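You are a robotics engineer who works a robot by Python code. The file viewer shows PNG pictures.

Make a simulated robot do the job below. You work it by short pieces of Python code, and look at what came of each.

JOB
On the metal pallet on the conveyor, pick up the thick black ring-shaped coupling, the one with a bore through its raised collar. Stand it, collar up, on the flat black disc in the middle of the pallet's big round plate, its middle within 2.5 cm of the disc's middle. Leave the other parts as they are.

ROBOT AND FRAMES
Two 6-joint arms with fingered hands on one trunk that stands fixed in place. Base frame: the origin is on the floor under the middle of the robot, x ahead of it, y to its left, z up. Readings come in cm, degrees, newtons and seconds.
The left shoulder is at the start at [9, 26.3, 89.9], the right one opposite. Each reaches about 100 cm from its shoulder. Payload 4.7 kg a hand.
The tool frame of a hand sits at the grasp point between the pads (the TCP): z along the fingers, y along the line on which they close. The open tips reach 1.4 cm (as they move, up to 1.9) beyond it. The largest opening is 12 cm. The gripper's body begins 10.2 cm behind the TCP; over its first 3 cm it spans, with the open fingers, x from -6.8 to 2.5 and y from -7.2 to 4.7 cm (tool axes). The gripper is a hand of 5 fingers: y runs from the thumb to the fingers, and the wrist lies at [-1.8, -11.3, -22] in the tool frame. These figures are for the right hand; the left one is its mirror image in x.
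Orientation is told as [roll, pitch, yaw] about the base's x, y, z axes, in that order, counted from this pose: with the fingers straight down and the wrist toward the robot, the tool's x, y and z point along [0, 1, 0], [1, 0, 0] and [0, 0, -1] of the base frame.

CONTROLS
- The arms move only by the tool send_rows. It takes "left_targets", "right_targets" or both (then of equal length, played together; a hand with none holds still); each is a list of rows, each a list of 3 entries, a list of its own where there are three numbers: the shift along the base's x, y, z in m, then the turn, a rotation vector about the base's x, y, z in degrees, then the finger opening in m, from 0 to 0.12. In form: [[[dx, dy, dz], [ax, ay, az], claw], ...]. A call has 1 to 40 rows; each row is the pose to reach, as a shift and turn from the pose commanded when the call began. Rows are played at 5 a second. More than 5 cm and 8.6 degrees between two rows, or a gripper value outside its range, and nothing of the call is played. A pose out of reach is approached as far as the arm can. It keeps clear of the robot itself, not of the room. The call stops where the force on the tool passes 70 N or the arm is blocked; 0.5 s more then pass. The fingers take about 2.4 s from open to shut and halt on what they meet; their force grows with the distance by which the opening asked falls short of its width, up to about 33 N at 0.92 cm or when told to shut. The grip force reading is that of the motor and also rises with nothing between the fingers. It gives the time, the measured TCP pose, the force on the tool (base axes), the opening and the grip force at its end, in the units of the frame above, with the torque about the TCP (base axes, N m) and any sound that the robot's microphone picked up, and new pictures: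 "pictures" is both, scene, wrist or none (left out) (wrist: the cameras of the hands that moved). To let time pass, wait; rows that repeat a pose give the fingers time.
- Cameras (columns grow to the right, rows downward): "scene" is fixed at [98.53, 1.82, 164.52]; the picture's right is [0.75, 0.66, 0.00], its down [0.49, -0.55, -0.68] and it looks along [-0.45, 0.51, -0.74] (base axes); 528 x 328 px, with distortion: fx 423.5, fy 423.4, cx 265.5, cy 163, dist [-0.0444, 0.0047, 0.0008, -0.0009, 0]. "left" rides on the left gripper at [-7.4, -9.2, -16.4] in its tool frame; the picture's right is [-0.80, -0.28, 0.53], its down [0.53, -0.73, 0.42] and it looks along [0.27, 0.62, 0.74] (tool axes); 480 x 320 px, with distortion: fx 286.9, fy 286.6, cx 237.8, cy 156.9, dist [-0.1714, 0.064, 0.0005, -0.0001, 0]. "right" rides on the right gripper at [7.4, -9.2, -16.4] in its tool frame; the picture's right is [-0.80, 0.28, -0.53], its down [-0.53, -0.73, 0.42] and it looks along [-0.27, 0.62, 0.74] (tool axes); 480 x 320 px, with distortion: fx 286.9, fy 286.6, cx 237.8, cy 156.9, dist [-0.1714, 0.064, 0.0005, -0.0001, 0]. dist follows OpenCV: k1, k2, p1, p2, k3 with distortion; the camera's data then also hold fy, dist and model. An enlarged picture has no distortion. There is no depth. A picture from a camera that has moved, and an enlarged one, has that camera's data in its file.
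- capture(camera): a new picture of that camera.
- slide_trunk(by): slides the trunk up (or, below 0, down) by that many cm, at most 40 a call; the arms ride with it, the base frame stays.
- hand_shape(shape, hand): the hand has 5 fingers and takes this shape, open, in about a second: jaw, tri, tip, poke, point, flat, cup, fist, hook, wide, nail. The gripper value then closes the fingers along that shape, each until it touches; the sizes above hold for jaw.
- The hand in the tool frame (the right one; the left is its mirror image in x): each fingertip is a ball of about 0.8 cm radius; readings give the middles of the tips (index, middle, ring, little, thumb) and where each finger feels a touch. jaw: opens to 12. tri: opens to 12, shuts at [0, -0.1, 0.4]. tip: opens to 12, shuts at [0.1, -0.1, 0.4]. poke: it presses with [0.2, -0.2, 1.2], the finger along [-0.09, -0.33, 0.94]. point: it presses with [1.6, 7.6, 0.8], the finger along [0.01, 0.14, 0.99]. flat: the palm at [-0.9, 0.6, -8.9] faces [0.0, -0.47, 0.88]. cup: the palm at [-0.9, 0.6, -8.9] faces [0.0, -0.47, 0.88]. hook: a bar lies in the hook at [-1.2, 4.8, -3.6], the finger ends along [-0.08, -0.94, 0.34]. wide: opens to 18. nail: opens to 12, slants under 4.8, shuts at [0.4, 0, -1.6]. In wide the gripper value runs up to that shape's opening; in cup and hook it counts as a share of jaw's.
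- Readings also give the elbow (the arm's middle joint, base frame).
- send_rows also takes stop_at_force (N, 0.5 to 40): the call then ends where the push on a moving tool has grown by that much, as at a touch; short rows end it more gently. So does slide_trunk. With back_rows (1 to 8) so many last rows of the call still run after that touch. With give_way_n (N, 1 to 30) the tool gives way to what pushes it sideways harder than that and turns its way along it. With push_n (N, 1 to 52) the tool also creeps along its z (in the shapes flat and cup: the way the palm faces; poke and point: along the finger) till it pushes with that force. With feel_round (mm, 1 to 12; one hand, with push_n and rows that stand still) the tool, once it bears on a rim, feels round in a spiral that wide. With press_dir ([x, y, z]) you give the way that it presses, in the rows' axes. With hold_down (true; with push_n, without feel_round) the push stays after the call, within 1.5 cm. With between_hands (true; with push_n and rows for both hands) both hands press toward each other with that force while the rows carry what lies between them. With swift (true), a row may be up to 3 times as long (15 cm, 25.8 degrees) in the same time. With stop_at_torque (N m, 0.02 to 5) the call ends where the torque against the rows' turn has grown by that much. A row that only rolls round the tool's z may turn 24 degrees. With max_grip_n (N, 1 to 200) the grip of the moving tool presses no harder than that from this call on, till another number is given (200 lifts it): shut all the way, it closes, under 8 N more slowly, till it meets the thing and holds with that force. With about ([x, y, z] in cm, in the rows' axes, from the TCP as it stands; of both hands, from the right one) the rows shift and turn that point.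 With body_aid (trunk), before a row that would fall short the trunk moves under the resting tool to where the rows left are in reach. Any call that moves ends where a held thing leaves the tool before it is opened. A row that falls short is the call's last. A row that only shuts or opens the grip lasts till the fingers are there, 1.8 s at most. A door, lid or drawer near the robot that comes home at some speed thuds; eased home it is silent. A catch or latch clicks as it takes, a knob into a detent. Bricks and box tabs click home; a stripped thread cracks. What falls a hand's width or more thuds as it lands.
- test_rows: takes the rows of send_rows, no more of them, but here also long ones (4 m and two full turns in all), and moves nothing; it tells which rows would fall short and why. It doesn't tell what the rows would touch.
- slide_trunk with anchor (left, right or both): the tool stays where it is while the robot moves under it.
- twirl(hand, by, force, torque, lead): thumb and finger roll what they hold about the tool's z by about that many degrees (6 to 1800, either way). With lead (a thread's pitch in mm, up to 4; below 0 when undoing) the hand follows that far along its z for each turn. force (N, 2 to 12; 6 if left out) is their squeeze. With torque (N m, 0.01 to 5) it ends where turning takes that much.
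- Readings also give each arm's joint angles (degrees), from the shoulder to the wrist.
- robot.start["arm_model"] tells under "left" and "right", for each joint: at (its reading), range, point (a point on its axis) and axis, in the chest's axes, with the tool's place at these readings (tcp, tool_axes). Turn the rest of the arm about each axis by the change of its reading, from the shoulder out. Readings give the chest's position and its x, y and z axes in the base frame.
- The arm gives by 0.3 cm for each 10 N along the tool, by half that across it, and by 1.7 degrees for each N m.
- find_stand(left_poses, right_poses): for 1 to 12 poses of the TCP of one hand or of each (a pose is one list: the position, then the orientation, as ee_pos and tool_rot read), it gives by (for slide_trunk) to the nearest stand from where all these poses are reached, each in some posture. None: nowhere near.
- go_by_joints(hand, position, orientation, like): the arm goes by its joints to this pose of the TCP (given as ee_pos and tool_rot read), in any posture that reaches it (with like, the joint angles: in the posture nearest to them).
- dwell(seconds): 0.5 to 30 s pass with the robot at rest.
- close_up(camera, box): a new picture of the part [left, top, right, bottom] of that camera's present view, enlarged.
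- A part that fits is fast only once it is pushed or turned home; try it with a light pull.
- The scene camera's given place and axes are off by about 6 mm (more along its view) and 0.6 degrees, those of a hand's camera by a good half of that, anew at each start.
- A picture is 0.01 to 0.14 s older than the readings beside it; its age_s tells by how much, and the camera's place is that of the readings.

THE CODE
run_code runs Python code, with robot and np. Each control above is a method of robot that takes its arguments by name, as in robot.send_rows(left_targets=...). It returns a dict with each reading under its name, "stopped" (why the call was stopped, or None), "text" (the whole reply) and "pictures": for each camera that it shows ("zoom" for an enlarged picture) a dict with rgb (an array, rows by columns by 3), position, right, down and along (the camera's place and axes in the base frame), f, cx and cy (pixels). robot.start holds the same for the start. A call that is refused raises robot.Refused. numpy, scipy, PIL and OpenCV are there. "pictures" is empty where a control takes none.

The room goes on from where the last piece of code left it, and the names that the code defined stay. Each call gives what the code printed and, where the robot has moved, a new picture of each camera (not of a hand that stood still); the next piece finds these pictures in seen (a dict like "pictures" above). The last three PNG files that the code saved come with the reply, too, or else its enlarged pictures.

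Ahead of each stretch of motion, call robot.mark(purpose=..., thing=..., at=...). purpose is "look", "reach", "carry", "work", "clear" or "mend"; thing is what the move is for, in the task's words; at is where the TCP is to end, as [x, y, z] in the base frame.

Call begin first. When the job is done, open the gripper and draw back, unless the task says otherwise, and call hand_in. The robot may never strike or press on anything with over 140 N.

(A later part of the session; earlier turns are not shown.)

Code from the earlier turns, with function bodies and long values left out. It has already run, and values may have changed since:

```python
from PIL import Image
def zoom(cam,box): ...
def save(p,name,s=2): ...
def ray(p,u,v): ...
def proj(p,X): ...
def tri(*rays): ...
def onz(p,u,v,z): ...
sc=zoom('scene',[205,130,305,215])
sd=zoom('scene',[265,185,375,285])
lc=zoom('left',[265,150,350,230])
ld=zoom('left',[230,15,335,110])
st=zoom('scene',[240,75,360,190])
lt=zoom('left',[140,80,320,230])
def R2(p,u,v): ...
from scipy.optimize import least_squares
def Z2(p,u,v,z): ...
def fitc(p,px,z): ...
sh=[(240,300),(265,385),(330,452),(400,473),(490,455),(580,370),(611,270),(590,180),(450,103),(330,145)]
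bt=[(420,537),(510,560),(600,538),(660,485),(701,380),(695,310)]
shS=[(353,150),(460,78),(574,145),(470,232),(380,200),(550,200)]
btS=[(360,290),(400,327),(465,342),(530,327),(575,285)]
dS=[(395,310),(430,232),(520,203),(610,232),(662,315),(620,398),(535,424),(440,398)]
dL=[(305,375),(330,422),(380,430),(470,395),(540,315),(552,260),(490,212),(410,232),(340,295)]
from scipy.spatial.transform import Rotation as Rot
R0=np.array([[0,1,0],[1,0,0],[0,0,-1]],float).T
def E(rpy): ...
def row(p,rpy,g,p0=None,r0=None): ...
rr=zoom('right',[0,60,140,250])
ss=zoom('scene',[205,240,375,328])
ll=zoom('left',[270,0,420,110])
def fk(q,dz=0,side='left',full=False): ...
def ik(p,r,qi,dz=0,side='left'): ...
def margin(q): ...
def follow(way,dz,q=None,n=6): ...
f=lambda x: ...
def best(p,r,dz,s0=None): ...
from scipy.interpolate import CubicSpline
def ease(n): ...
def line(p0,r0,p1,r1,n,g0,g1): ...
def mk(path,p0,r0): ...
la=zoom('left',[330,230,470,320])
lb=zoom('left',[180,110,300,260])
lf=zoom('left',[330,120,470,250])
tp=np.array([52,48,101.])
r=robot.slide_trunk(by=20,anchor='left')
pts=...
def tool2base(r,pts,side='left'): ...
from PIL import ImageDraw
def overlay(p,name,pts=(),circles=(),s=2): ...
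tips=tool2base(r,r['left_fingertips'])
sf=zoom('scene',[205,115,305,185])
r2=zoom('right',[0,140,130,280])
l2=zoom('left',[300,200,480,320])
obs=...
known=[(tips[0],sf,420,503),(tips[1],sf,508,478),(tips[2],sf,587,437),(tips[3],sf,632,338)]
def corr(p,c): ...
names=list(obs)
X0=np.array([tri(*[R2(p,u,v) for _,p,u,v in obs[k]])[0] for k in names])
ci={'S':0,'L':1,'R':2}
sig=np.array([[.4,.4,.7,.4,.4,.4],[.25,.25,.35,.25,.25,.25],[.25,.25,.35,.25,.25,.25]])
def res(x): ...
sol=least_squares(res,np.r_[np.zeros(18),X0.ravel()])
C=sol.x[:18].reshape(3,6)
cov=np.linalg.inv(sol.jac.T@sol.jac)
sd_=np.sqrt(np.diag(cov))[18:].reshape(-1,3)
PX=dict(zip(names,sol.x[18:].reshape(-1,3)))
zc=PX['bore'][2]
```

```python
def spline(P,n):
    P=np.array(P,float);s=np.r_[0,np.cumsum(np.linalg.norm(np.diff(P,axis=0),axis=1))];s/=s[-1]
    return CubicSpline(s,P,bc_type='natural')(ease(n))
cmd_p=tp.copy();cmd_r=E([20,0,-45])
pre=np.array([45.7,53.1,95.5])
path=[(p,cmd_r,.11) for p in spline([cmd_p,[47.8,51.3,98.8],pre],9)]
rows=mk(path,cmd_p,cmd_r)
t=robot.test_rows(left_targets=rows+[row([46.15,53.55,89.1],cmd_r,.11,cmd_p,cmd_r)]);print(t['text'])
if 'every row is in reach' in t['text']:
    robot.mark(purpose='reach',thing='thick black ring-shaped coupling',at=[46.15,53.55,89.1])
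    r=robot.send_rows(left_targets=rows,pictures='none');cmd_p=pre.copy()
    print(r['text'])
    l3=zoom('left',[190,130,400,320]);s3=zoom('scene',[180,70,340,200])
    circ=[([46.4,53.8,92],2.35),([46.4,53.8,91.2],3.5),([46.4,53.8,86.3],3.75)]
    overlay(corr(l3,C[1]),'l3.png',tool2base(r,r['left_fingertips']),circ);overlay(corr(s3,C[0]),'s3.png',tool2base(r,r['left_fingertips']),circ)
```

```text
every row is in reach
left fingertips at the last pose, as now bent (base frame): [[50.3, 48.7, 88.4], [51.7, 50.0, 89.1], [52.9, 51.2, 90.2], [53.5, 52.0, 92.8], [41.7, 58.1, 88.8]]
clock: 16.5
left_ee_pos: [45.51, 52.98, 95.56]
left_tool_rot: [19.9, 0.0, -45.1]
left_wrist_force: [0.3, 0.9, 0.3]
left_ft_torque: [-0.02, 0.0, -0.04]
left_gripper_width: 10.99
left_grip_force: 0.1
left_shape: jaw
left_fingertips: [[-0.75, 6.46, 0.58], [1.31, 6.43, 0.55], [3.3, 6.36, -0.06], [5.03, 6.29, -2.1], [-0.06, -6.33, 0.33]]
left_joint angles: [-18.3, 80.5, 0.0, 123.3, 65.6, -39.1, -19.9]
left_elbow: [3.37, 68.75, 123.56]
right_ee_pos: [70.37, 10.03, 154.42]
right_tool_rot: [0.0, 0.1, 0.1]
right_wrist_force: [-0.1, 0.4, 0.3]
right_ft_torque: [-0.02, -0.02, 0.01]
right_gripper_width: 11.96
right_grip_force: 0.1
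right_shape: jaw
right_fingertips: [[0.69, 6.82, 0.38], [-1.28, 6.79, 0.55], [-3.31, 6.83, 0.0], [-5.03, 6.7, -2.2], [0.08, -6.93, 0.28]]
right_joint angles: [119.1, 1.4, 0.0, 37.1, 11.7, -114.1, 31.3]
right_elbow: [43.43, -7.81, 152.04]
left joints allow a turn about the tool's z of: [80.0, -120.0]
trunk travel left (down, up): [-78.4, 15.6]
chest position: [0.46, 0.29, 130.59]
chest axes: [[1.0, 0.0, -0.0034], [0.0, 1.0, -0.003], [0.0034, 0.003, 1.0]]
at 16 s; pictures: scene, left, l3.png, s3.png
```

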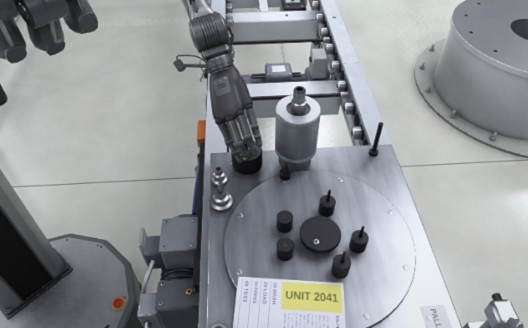

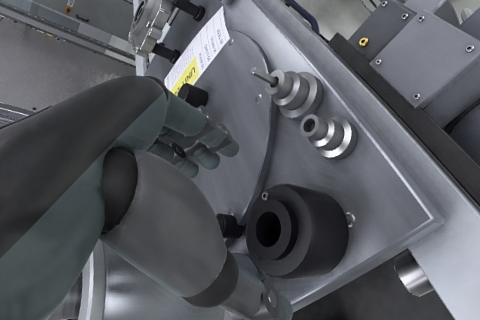

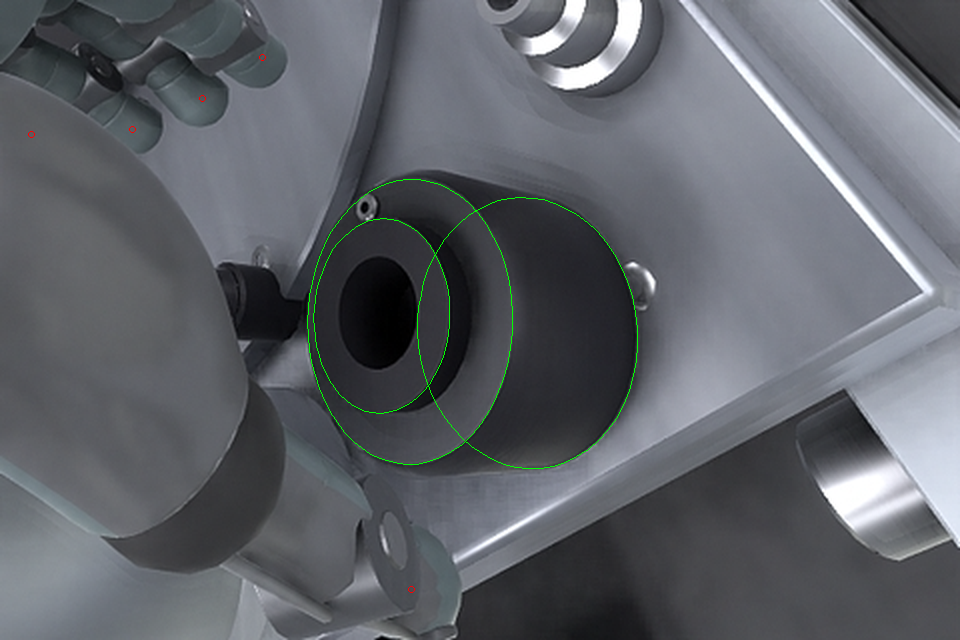

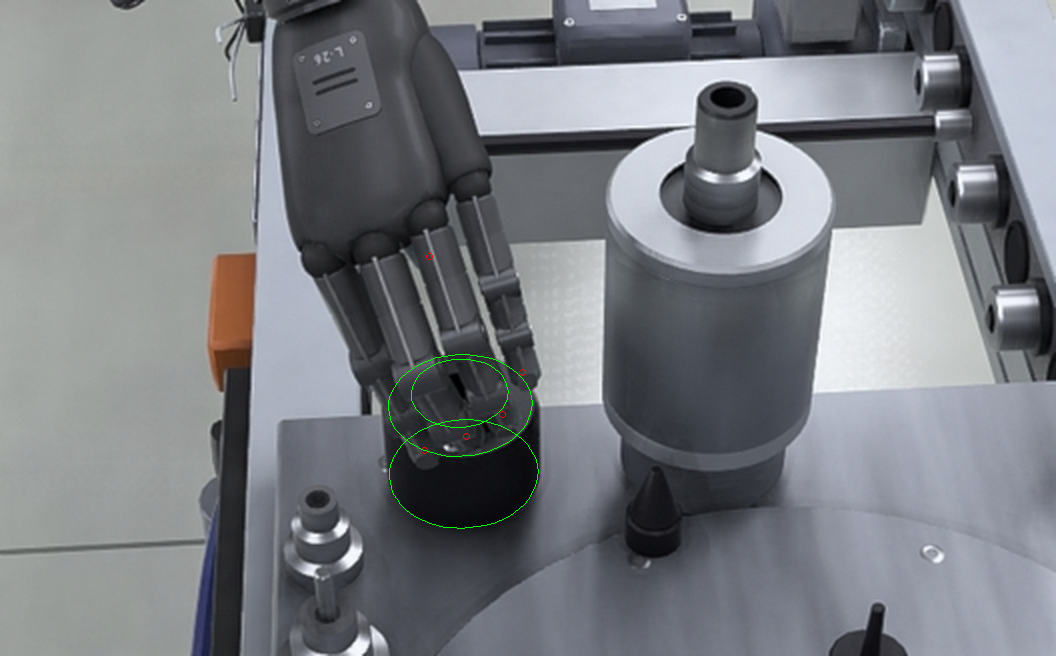

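```python
gp=np.array([46.3,53.65,89.0])
robot.mark(purpose='reach',thing='thick black ring-shaped coupling',at=gp.tolist())
path=line(cmd_p,cmd_r,gp,cmd_r,8,.11,.105)
r=robot.send_rows(left_targets=mk(path,cmd_p,cmd_r),stop_at_force=8,pictures='none')
def brief(r): print({k:r[k] for k in r if k.startswith('left') or k in('stopped','clock')})
brief(r)
if not r['stopped']:
    cmd_p=gp.copy()
    r=robot.send_rows(left_targets=[[[0,0,0],[0,0,0],g] for g in (.09,.08,.055,.055,.055)],pictures='none')
    print(r['text'])
    l4=zoom('left',[150,110,380,320]);s4=zoom('scene',[195,110,305,200])
    overlay(corr(l4,C[1]),'l4.png',tool2base(r,r['left_fingertips']),circ);overlay(corr(s4,C[0]),'s4.png',tool2base(r,r['left_fingertips']),circ)
```

```text
{'stopped': None, 'clock': 19.7, 'left_ee_pos': [46.39, 53.65, 88.84], 'left_tool_rot': [19.8, -0.1, -45.1], 'left_wrist_force': [-0.7, 0.2, 0.2], 'left_ft_torque': [0.02, -0.03, -0.02], 'left_gripper_width': 10.46, 'left_grip_force': 0.0, 'left_shape': 'jaw', 'left_fingertips': [[-0.71, 6.11, 0.56], [1.36, 6.15, 0.54], [3.31, 6.23, 0.03], [5.02, 6.22, -2.01], [-0.05, -6.19, 0.26]], 'left_joint angles': [-15.1, 66.2, 0.0, 116.9, 63.5, -45.7, -32.0], 'left_elbow': [2.35, 65.73, 113.88], "left joints allow a turn about the tool's z of": [80.0, -140.0]}
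clock: 22.9
left_ee_pos: [46.18, 53.7, 88.92]
left_tool_rot: [19.7, 0.2, -45.0]
left_wrist_force: [-2.6, 2.0, 1.3]
left_mean force: [-1.21, 0.7, 0.35]
left_ft_torque: [0.02, 0.09, 0.09]
left_gripper_width: 6.19
left_grip_force: 27.3
left_shape: jaw
left_fingertips: [[-0.73, 4.17, 0.54], [1.32, 4.17, 0.4], [3.31, 3.52, -0.08], [4.97, 3.9, -1.43], [-0.13, -4.35, 0.4]]
left_touch: [[-0.62, 3.68, 0.53], [1.2, 3.67, 0.41], [2.77, 3.02, -0.22], -, [0.19, -3.92, 0.44]]
left_joint angles: [-15.1, 66.3, 0.0, 116.9, 63.5, -45.9, -31.9]
left_elbow: [2.35, 65.73, 113.88]
right_ee_pos: [70.39, 9.95, 154.35]
right_tool_rot: [0.0, 0.1, 0.1]
right_wrist_force: [0.5, -0.3, -0.3]
right_mean force: [0.04, -0.12, -0.07]
right_ft_torque: [0.03, -0.02, 0.01]
right_gripper_width: 11.96
right_grip_force: 0.0
right_shape: jaw
right_fingertips: [[0.69, 6.82, 0.38], [-1.28, 6.79, 0.55], [-3.31, 6.83, 0.0], [-5.03, 6.7, -2.2], [0.08, -6.93, 0.28]]
right_joint angles: [119.0, 1.4, 0.0, 37.3, 11.7, -114.1, 31.3]
right_elbow: [43.21, -7.81, 152.11]
left joints allow a turn about the tool's z of: [80.0, -140.0]
trunk travel left (down, up): [-78.4, 15.6]
chest position: [0.32, 0.33, 130.58]
chest axes: [[1.0, 0.0, -0.0029], [0.0, 1.0, -0.0031], [0.0029, 0.0031, 1.0]]
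at 23 s; pictures: scene, left, l4.png, s4.png
```

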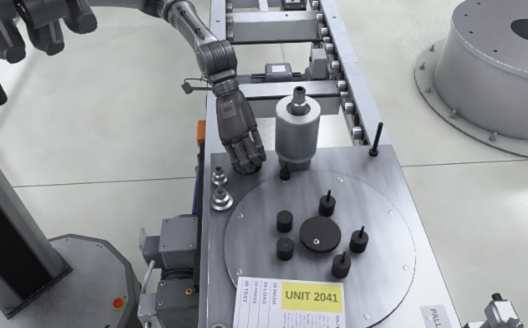

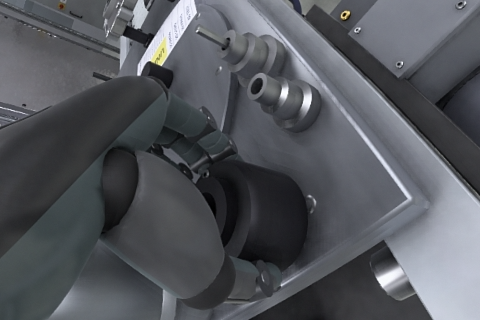

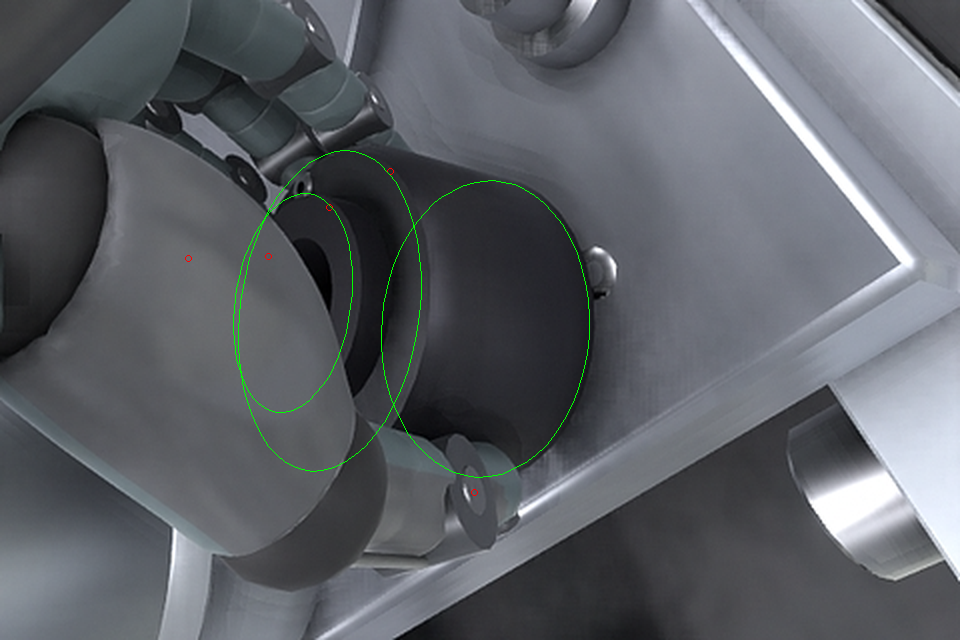

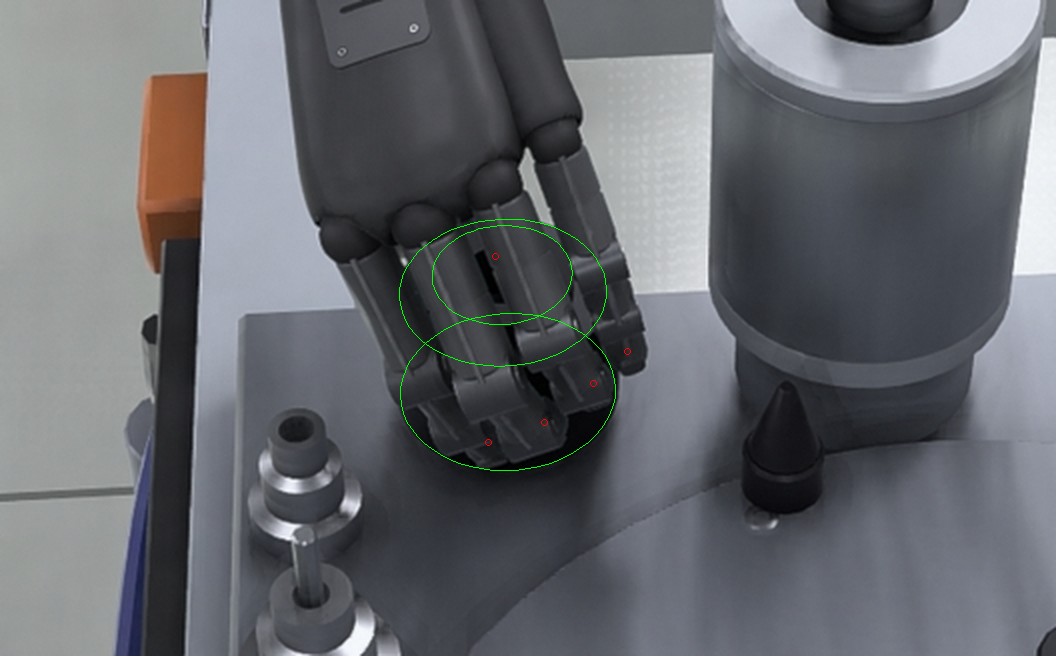

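```python
rG=r
up=np.array([48.0,51.0,99.5])
robot.mark(purpose='carry',thing='thick black ring-shaped coupling',at=[73.9,46.4,93.0])
path=[(p,cmd_r,.05) for p in spline([cmd_p,cmd_p+[-.1,-.1,3],cmd_p+[.1,-.6,7],up],12)]
rows=mk(path,cmd_p,cmd_r)
t=robot.test_rows(left_targets=rows);print(t['text'])
if 'every row is in reach' in t['text']:
    r=robot.send_rows(left_targets=rows,pictures='none');cmd_p=up.copy()
    brief(r)
    def held(r):
        Rg=E(rG['left_tool_rot']).as_matrix();Rn=E(r['left_tool_rot']).as_matrix()
        return [((Rn@Rg.T@(np.array(c)-rG['left_ee_pos'])+r['left_ee_pos']),a) for c,a in circ]
    l5=zoom('left',[150,110,380,320]);s5=zoom('scene',[185,80,325,200])
    overlay(corr(l5,C[1]),'l5.png',tool2base(r,r['left_fingertips']),held(r));overlay(corr(s5,C[0]),'s5.png',tool2base(r,r['left_fingertips']),held(r))
```

```text
every row is in reach
left fingertips at the last pose, as now bent (base frame): [[50.6, 47.7, 98.8], [52.0, 49.0, 99.5], [52.7, 50.7, 100.6], [53.7, 51.2, 102.5], [44.9, 54.1, 99.1]]
{'stopped': 'stopped in row 8 (left hand): the held thing left the tool; the commanded pose is now the measured one', 'clock': 25.0, 'left_ee_pos': [46.17, 53.08, 95.43], 'left_tool_rot': [20.0, -0.1, -45.0], 'left_wrist_force': [-1.1, 0.2, -0.2], 'left_ft_torque': [-0.01, -0.01, -0.01], 'left_gripper_width': 4.75, 'left_grip_force': 0.0, 'left_shape': 'jaw', 'left_fingertips': [[-0.76, 3.26, 0.49], [1.3, 3.26, 0.5], [3.24, 3.37, 0.06], [4.95, 3.61, -1.39], [0.0, -3.43, 0.4]], 'left_joint angles': [-17.1, 79.5, 0.0, 122.6, 66.1, -40.3, -20.9], 'left_elbow': [3.6, 68.46, 122.96], "left joints allow a turn about the tool's z of": [80.0, -120.0]}
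at 25 s; pictures: scene, left, l5.png, s5.png
```

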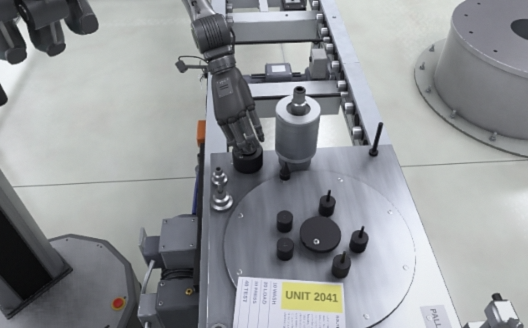

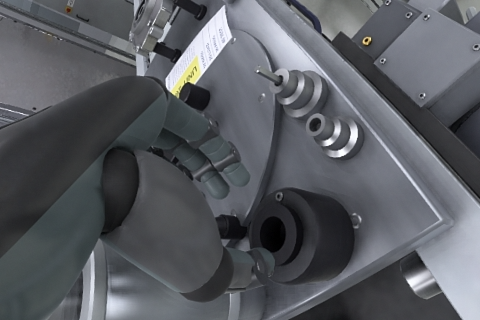

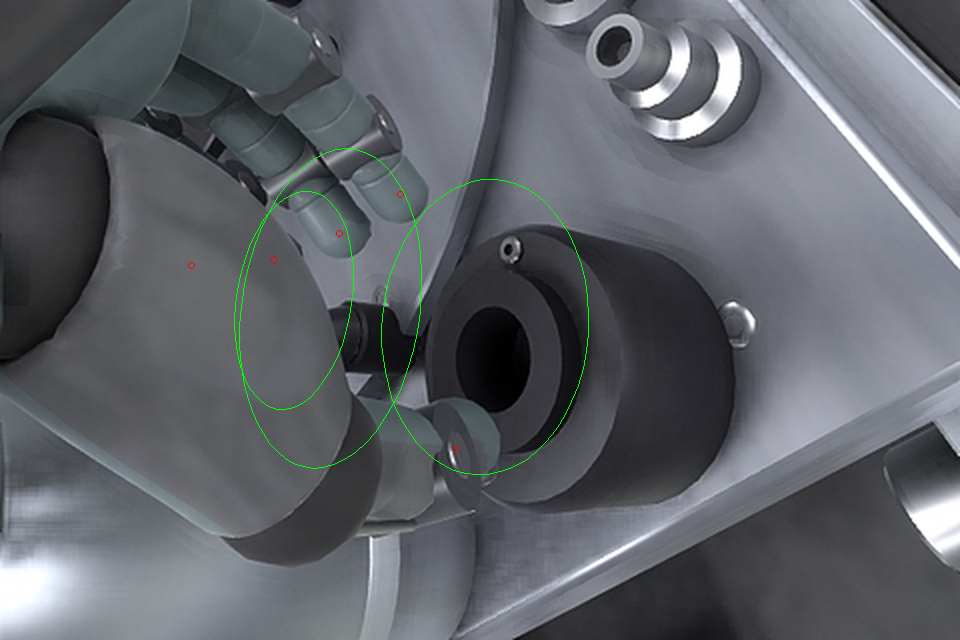

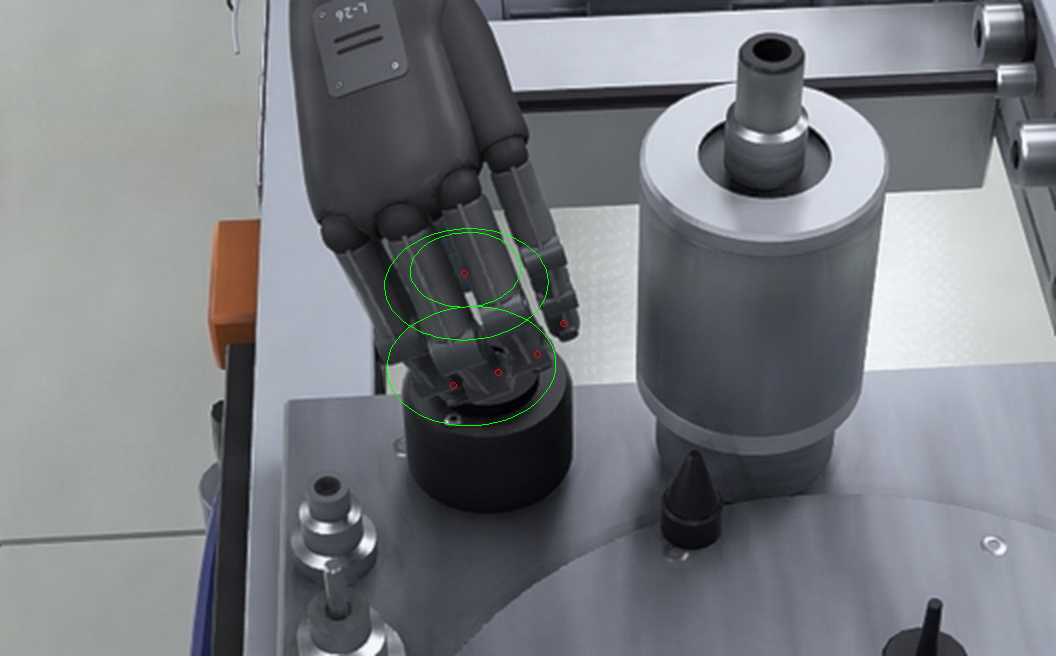

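```python
print(r['text'])
def gam(p,name,g=.45,s=2,crop=None):
    a=np.asarray(p['rgb']).astype(float)/255
    a=(np.clip(a*1.6,0,1)**g*255).astype(np.uint8)
    im=Image.fromarray(a);im=im.resize((im.width*s,im.height*s),Image.LANCZOS);im.save(name)
l6=zoom('left',[235,180,370,290])
gam(l6,'g1.png');gam(lc,'g2.png');gam(la,'g3.png')
```

```text
clock: 25.0
left_ee_pos: [46.17, 53.08, 95.43]
left_tool_rot: [20.0, -0.1, -45.0]
left_wrist_force: [-1.1, 0.2, -0.2]
left_ft_torque: [-0.01, -0.01, -0.01]
left_gripper_width: 4.75
left_grip_force: 0.0
left_shape: jaw
left_fingertips: [[-0.76, 3.26, 0.49], [1.3, 3.26, 0.5], [3.24, 3.37, 0.06], [4.95, 3.61, -1.39], [0.0, -3.43, 0.4]]
left_joint angles: [-17.1, 79.5, 0.0, 122.6, 66.1, -40.3, -20.9]
left_elbow: [3.6, 68.46, 122.96]
right_ee_pos: [70.16, 10.06, 154.57]
right_tool_rot: [0.0, 0.1, 0.2]
right_wrist_force: [-0.2, 0.6, -0.6]
right_ft_torque: [0.0, 0.0, 0.01]
right_gripper_width: 11.96
right_grip_force: 0.0
right_shape: jaw
right_fingertips: [[0.69, 6.82, 0.38], [-1.28, 6.79, 0.55], [-3.31, 6.83, 0.0], [-5.03, 6.7, -2.2], [0.08, -6.93, 0.28]]
right_joint angles: [119.2, 1.4, 0.0, 37.4, 11.8, -114.4, 31.4]
right_elbow: [43.09, -7.83, 152.11]
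left joints allow a turn about the tool's z of: [80.0, -120.0]
trunk travel left (down, up): [-78.4, 15.6]
chest position: [0.45, 0.43, 130.57]
chest axes: [[1.0, -0.0002, -0.0032], [0.0002, 1.0, -0.0035], [0.0032, 0.0035, 1.0]]
stopped in row 8 (left hand): the held thing left the tool; the commanded pose is now the measured one
at 25 s; pictures: g1.png, g2.png, g3.png
```

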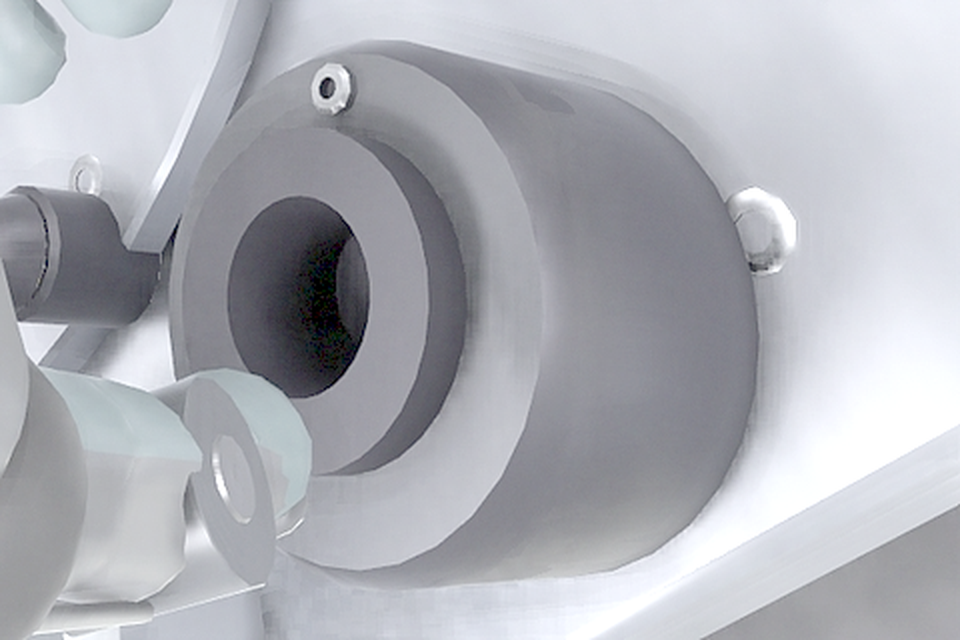

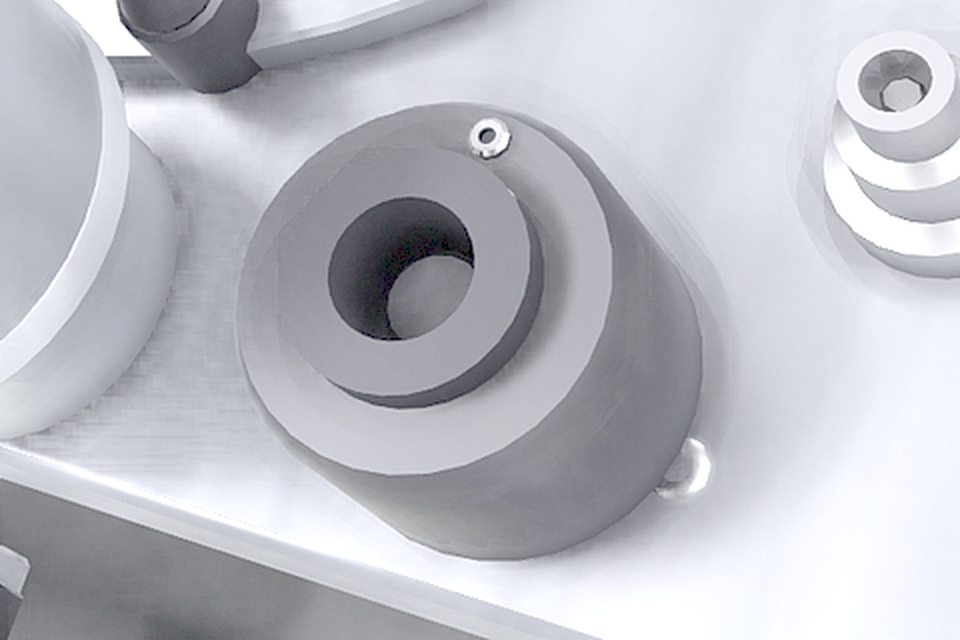

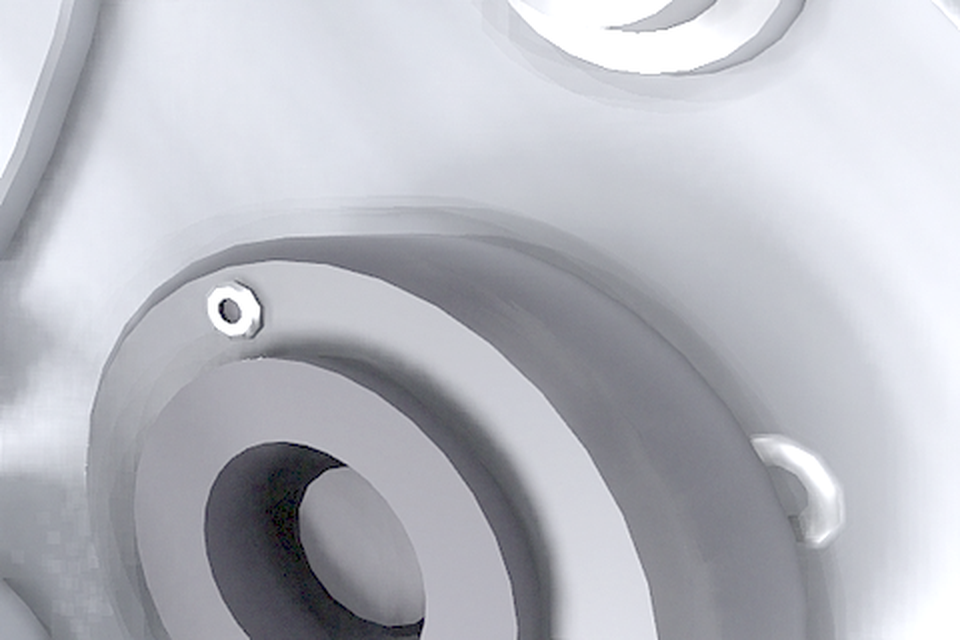

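```python
Lc,La,L6,L2=[corr(p,C[1]) for p in (lc,la,l6,l2)]
pegc=[(388,305),(396,280),(412,263),(440,255),(468,260),(392,328)]
pega=[(299,520),(305,492),(322,474),(345,466),(308,560),(335,600),(370,620),(405,626)]
peg6=[(335,285),(339,255),(352,236),(340,315),(357,342)]
for z in (90.5,90,89.5,89,88.5):
    print(z,fitc(Lc,pegc,z),fitc(La,pega,z),fitc(L6,peg6,z))
print('bore lc',fitc(Lc,[(329,278),(345,225),(412,197),(462,220),(474,265),(450,318),(390,340),(345,322)],92))
print('bore la',fitc(La,[(205,520),(225,465),(280,441),(345,466),(405,530),(425,600),(225,600)],92))
print('bore now',fitc(L6,[(228,295),(250,222),(300,196),(348,220),(370,295),(350,365),(300,398),(245,362)],92))
print('collar now',fitc(L6,[(190,240),(230,160),(300,126),(385,170),(428,290),(400,405),(325,470)],92))
print('bottom now',fitc(L6,[(640,108),(725,203),(758,320),(745,440),(690,530),(620,570)],86.3))
print('screw now',Z2(L6,329,88,91.46))
```

```text
90.5 (array([46.29, 53.8 ,  0.96]), np.float64(0.02)) (array([46.33, 53.7 ,  0.93]), np.float64(0.02)) (array([45.97, 53.78,  0.93]), np.float64(0.02))
90 (array([46.55, 53.87,  0.98]), np.float64(0.02)) (array([46.51, 53.86,  0.94]), np.float64(0.02)) (array([46.39, 53.87,  0.96]), np.float64(0.02))
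89.5 (array([46.81, 53.95,  0.99]), np.float64(0.02)) (array([46.7 , 54.02,  0.96]), np.float64(0.02)) (array([46.82, 53.95,  0.99]), np.float64(0.02))
89 (array([47.08, 54.03,  1.  ]), np.float64(0.02)) (array([46.88, 54.17,  0.98]), np.float64(0.02)) (array([47.24, 54.03,  1.01]), np.float64(0.02))
88.5 (array([47.34, 54.1 ,  1.02]), np.float64(0.02)) (array([47.06, 54.33,  1.  ]), np.float64(0.02)) (array([47.66, 54.11,  1.04]), np.float64(0.02))
bore lc (array([46.49, 53.87,  1.39]), np.float64(0.04))
bore la (array([46.44, 53.78,  1.37]), np.float64(0.03))
bore now (array([46.2 , 54.07,  1.36]), np.float64(0.02))
collar now (array([46.23, 54.07,  2.33]), np.float64(0.03))
bottom now (array([46.35, 54.14,  3.87]), np.float64(0.02))
screw now [46.88285847 51.19105635 91.46      ]
at 25 s; pictures: none, as the robot has not moved
```

```python
cmd_p=np.array(r['left_ee_pos']);cmd_r=E(r['left_tool_rot'])
gr=E([12,0,-45]);gp=np.array([46.32,53.55,88.5]);mid=np.array([46.25,53.5,94.2])
robot.mark(purpose='mend',thing='thick black ring-shaped coupling',at=gp.tolist())
p1=line(cmd_p,cmd_r,mid,gr,6,.10,.10)
p1=[(p,rr_,g) for (p,rr_,_),g in zip(p1,(.057,.066,.075,.084,.093,.102))]
path=p1+line(mid,gr,gp,gr,8,.102,.102)
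rows=mk(path,cmd_p,cmd_r)
t=robot.test_rows(left_targets=rows);print(t['text'])
if 'every row is in reach' in t['text']:
    r=robot.send_rows(left_targets=rows,stop_at_force=8,pictures='none');brief(r)
    if not r['stopped']:
        cmd_p=gp.copy();cmd_r=gr
        r=robot.send_rows(left_targets=[[[0,0,0],[0,0,0],g] for g in (.08,.045,.045,.045,.045)],pictures='none');brief(r)
        circ=[([46.5,53.87,92],2.35),([46.5,53.87,91.2],3.5),([46.5,53.87,86.3],3.8)]
        l4=zoom('left',[150,110,380,320]);s4=zoom('scene',[195,90,325,200])
        overlay(corr(l4,C[1]),'l4.png',tool2base(r,r['left_fingertips']),circ);overlay(corr(s4,C[0]),'s4.png',tool2base(r,r['left_fingertips']),circ)
```

```text
every row is in reach
left fingertips at the last pose, as now bent (base frame): [[48.2, 50.8, 87.9], [49.6, 52.2, 88.3], [51.0, 53.4, 89.2], [52.1, 54.3, 91.0], [43.9, 56.0, 88.1]]
{'stopped': None, 'clock': 29.1, 'left_ee_pos': [46.32, 53.54, 88.5], 'left_tool_rot': [12.0, -0.1, -45.2], 'left_wrist_force': [-0.1, 0.5, -0.2], 'left_ft_torque': [0.02, -0.01, -0.02], 'left_gripper_width': 10.37, 'left_grip_force': 0.1, 'left_shape': 'jaw', 'left_fingertips': [[-0.73, 5.81, 0.54], [1.24, 5.95, 0.54], [3.27, 5.97, -0.03], [5.11, 5.88, -1.77], [-0.04, -6.1, 0.38]], 'left_joint angles': [-12.0, 66.1, 0.0, 112.0, 74.6, -50.3, -36.8], 'left_elbow': [3.88, 65.97, 113.23], "left joints allow a turn about the tool's z of": [80.0, -130.0]}
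{'stopped': None, 'clock': 32.1, 'left_ee_pos': [46.32, 53.59, 88.4], 'left_tool_rot': [12.0, 0.0, -45.2], 'left_wrist_force': [0.4, 1.5, 1.1], 'left_mean force': [-0.16, 0.46, -0.05], 'left_ft_torque': [0.04, 0.1, -0.02], 'left_gripper_width': 6.31, 'left_grip_force': 32.8, 'left_shape': 'jaw', 'left_fingertips': [[-0.73, 4.03, 0.42], [1.24, 4.25, 0.47], [3.35, 3.36, -0.01], [4.99, 3.52, -1.46], [0.09, -4.62, 0.39]], 'left_touch': [[-0.76, 3.55, 0.47], [1.13, 3.6, 0.35], [3.09, 2.72, 0.05], None, [-0.04, -3.95, 0.39]], 'left_joint angles': [-11.9, 66.0, 0.0, 111.9, 74.6, -50.4, -36.9], 'left_elbow': [3.88, 65.97, 113.23], "left joints allow a turn about the tool's z of": [80.0, -130.0]}
at 32 s; pictures: scene, left, l4.png, s4.png
```

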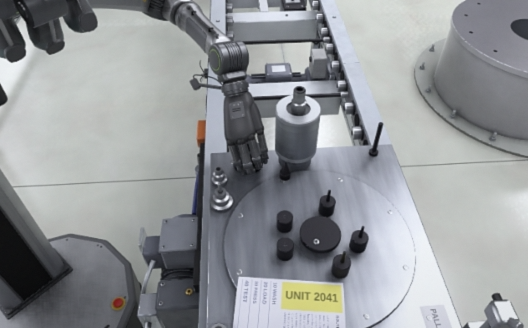

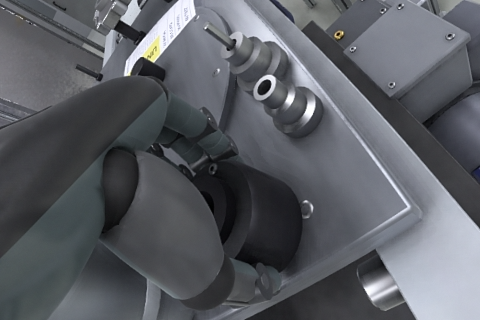

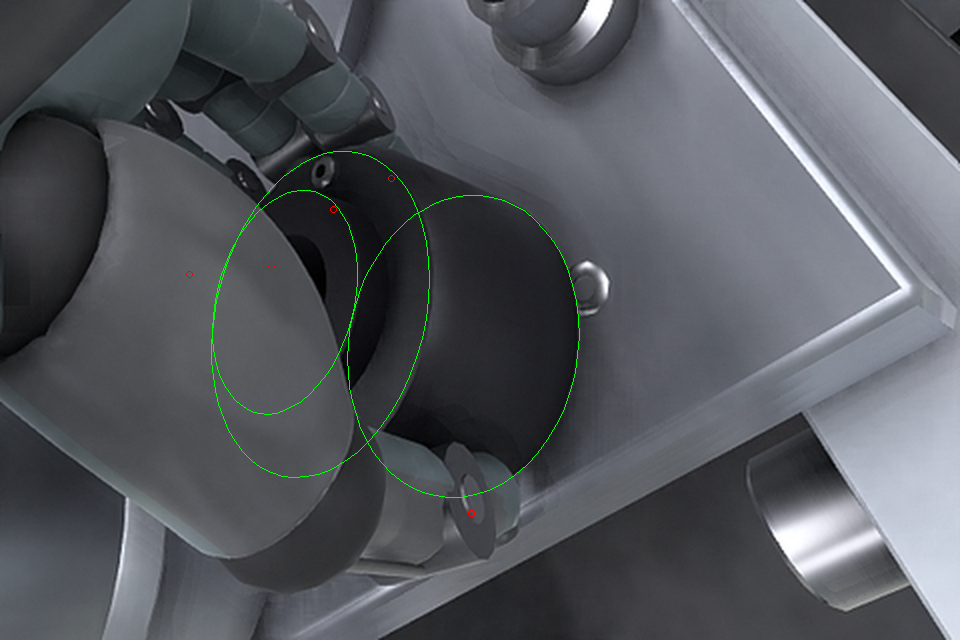

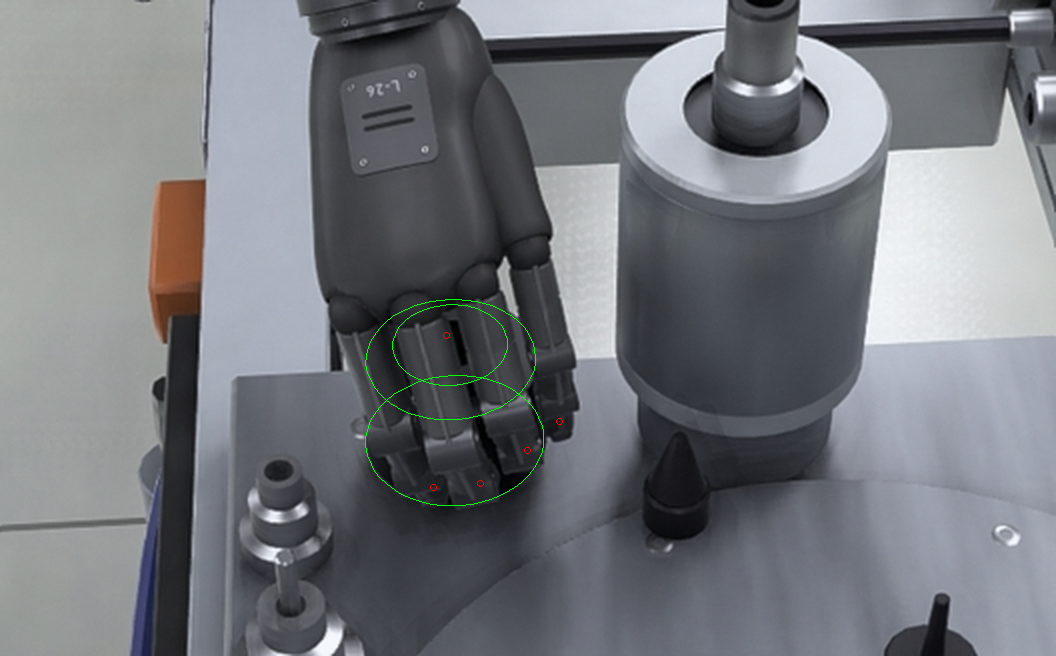

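```python
rG=r
robot.mark(purpose='carry',thing='thick black ring-shaped coupling',at=[73.9,46.4,92.5])
r=robot.send_rows(left_targets=[[[0,0,z/100],[0,0,0],.045] for z in (.2,.5,.8,1.1,1.35,1.5,1.5,1.5)],pictures='none');brief(r)
cmd_p=cmd_p+[0,0,1.5]
def show(r):
    global l5,s5
    l5=zoom('left',[150,110,380,320])
    u,v=proj(corr(robot.start['pictures']['scene'],C[0]),r['left_ee_pos'])[0]
    s5=zoom('scene',[int(u-55),int(v-45),int(u+55),int(v+40)])
    overlay(corr(l5,C[1]),'l5.png',tool2base(r,r['left_fingertips']),held(r));overlay(corr(s5,C[0]),'s5.png',tool2base(r,r['left_fingertips']),held(r))
show(r)
```

```text
{'stopped': None, 'clock': 33.8, 'left_ee_pos': [46.17, 53.64, 89.87], 'left_tool_rot': [11.7, 0.0, -45.2], 'left_wrist_force': [0.0, -0.7, -15.8], 'left_mean force': [0.34, 0.53, -15.8], 'left_ft_torque': [-0.09, 0.07, 0.01], 'left_gripper_width': 6.13, 'left_grip_force': 32.1, 'left_shape': 'jaw', 'left_fingertips': [[-0.73, 4.03, 0.42], [1.45, 4.02, 0.44], [3.29, 3.33, 0.07], [4.99, 3.52, -1.46], [-0.18, -4.66, 0.34]], 'left_touch': [[-0.74, 3.46, 0.5], [1.09, 3.59, 0.4], [3.11, 2.81, -0.13], None, [-0.21, -4.04, 0.32]], 'left_joint angles': [-12.6, 69.2, 0.0, 113.4, 76.2, -49.0, -35.0], 'left_elbow': [3.89, 66.36, 115.49], "left joints allow a turn about the tool's z of": [80.0, -120.0]}
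at 34 s; pictures: scene, left, l5.png, s5.png
```

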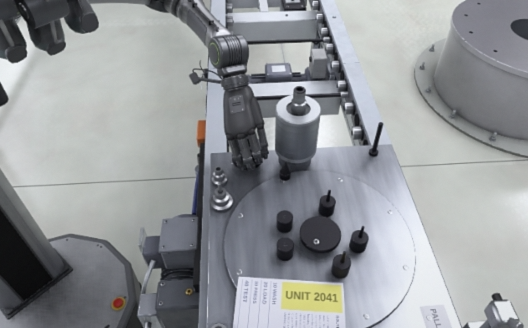

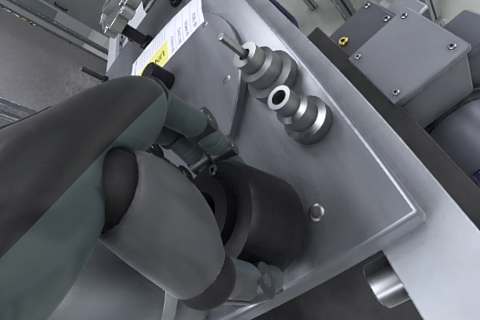

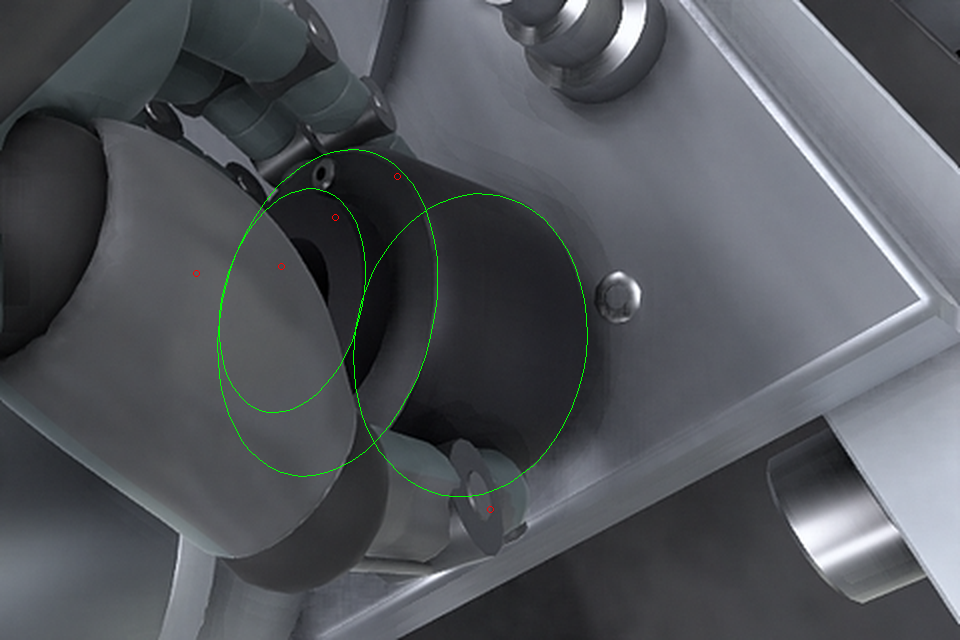

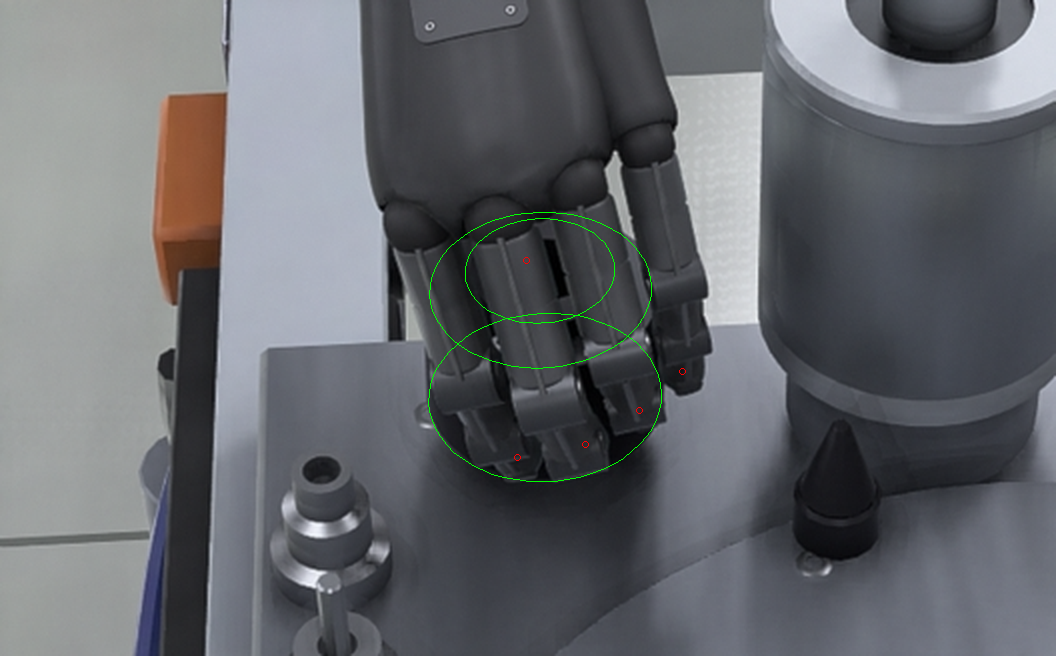

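```python
r=robot.send_rows(left_targets=[[[0,0,z/100],[0,0,0],.045] for z in (.3,.8,1.3,1.8,2.3,2.8,3.3,3.8,4.3,4.7,5,5)],stop_at_force=6,pictures='none');brief(r)
if r['stopped']: cmd_p=np.array(r['left_ee_pos'])
else: cmd_p=cmd_p+[0,0,5]
show(r)
```

```text
{'stopped': None, 'clock': 36.5, 'left_ee_pos': [46.19, 53.63, 95.0], 'left_tool_rot': [11.8, 0.0, -45.2], 'left_wrist_force': [-0.2, -0.6, -16.8], 'left_ft_torque': [-0.08, 0.03, -0.01], 'left_gripper_width': 6.12, 'left_grip_force': 32.4, 'left_shape': 'jaw', 'left_fingertips': [[-0.81, 4.06, 0.52], [1.3, 4.15, 0.51], [3.28, 3.32, 0.05], [4.99, 3.52, -1.46], [-0.01, -4.56, 0.4]], 'left_touch': [[-0.66, 3.42, 0.45], [0.99, 3.71, 0.39], [2.96, 2.73, -0.04], None, [-0.13, -3.89, 0.35]], 'left_joint angles': [-14.2, 79.0, 0.0, 116.9, 81.0, -44.2, -30.0], 'left_elbow': [4.78, 68.58, 122.44], "left joints allow a turn about the tool's z of": [80.0, -110.0]}
at 36 s; pictures: scene, left, l5.png, s5.png
```

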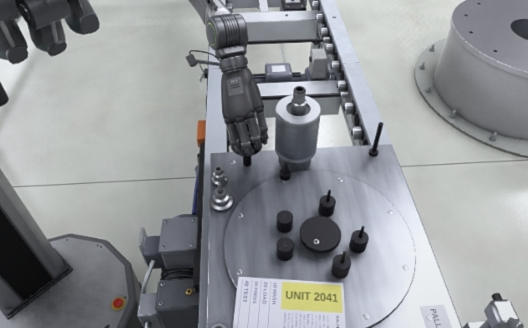

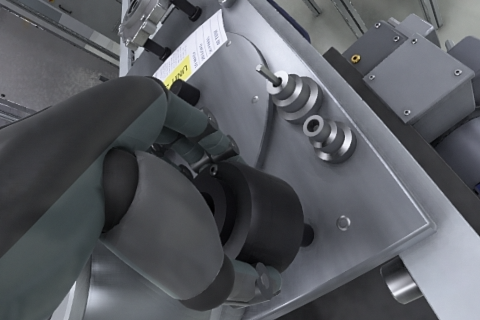

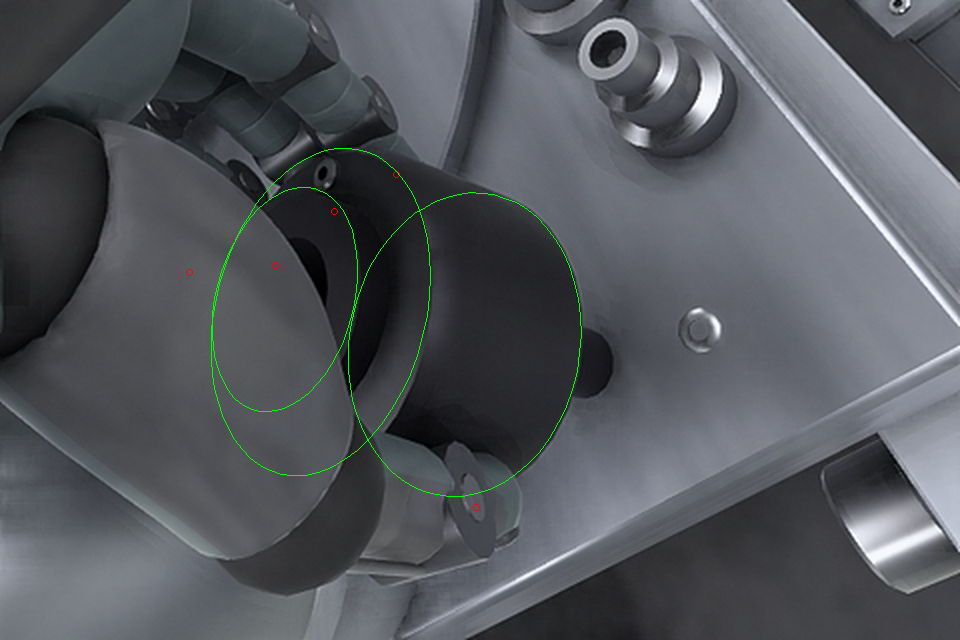

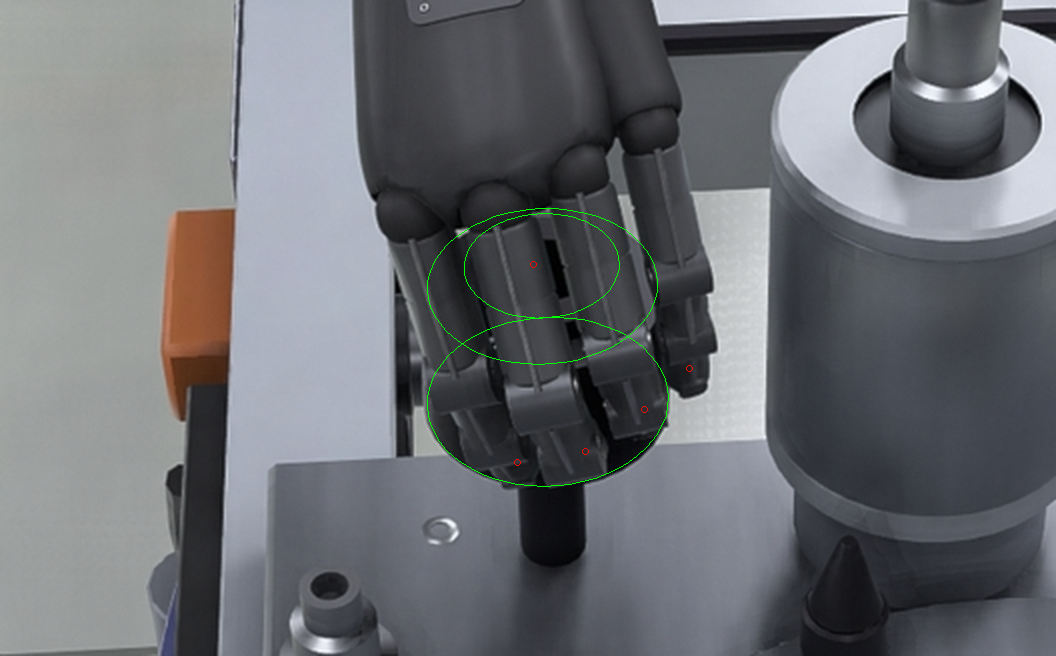

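```python
pr=E([12,0,-18]);above=np.array([74.0,46.37,96.0])
n=24
Pp=spline([cmd_p,[48.3,51.4,97.6],[54,47.6,98.6],[63,46.3,98.6],[71,46.3,97.9],above],n)
d=(pr*cmd_r.inv()).as_rotvec()
fr=np.clip((Pp[:,0]-49)/(72-49),0,1);fr=fr*fr*(3-2*fr)
path=[(p,Rot.from_rotvec(d*s)*cmd_r,.045) for p,s in zip(Pp,fr)]
print(Pp.round(1).tolist())
rows=mk(path,cmd_p,cmd_r)
t=robot.test_rows(left_targets=rows+[row([74,46.37,92],pr,.045,cmd_p,cmd_r)]);print(t['text'])
if 'every row is in reach' in t['text']:
    robot.mark(purpose='carry',thing='thick black ring-shaped coupling',at=[74.0,46.37,92.4])
    r=robot.send_rows(left_targets=rows,pictures='none');brief(r)
    cmd_p=above.copy();cmd_r=pr
    l5=zoom('left',[150,110,380,320]);s5=zoom('scene',[260,170,390,290])
    cc=held(r)+[([74.03,46.68,90.3],4.25)];print(cc)
    overlay(corr(l5,C[1]),'l5.png',tool2base(r,r['left_fingertips']),cc);overlay(corr(s5,C[0]),'s5.png',tool2base(r,r['left_fingertips']),cc)
```

```text
[[46.4, 53.5, 95.1], [46.6, 53.3, 95.4], [46.9, 52.9, 95.9], [47.3, 52.4, 96.5], [47.9, 51.8, 97.3], [48.8, 51.0, 97.9], [49.9, 50.1, 98.3], [51.3, 49.0, 98.6], [53.0, 48.1, 98.6], [54.8, 47.3, 98.6], [56.7, 46.8, 98.5], [58.8, 46.5, 98.5], [60.8, 46.3, 98.5], [62.9, 46.3, 98.6], [64.9, 46.3, 98.7], [66.8, 46.3, 98.7], [68.5, 46.3, 98.6], [70.0, 46.3, 98.3], [71.3, 46.3, 97.8], [72.3, 46.3, 97.2], [73.0, 46.3, 96.7], [73.6, 46.4, 96.3], [73.9, 46.4, 96.1], [74.0, 46.4, 96.0]]
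every row is in reach
left fingertips at the last pose, as now bent (base frame): [[77.5, 44.5, 91.4], [78.3, 46.4, 91.8], [78.2, 48.4, 92.7], [78.8, 49.6, 94.5], [69.6, 47.9, 91.6]]
{'stopped': None, 'clock': 42.3, 'left_ee_pos': [74.01, 46.27, 95.88], 'left_tool_rot': [12.0, 0.1, -18.2], 'left_wrist_force': [-0.8, 0.5, -15.2], 'left_ft_torque': [-0.06, -0.03, 0.02], 'left_gripper_width': 6.01, 'left_grip_force': 32.8, 'left_shape': 'jaw', 'left_fingertips': [[-0.71, 3.91, 0.49], [1.3, 4.15, 0.51], [3.19, 3.39, 0.03], [4.99, 3.52, -1.46], [-0.11, -4.58, 0.42]], 'left_touch': [[-0.68, 3.43, 0.43], [1.17, 3.55, 0.48], [3.04, 2.78, -0.08], None, [-0.07, -4.11, 0.4]], 'left_joint angles': [32.0, 37.0, 0.0, 89.5, 34.8, -81.5, -13.2], 'left_elbow': [32.07, 49.76, 104.56], "left joints allow a turn about the tool's z of": [100.0, -120.0]}
[(array([74.04923279, 46.59923763, 99.48011991]), 2.35), (array([74.04790638, 46.59967373, 98.68012113]), 3.5), (array([74.03978211, 46.60234485, 93.78012859]), 3.8), ([74.03, 46.68, 90.3], 4.25)]
at 42 s; pictures: scene, left, l5.png, s5.png
```

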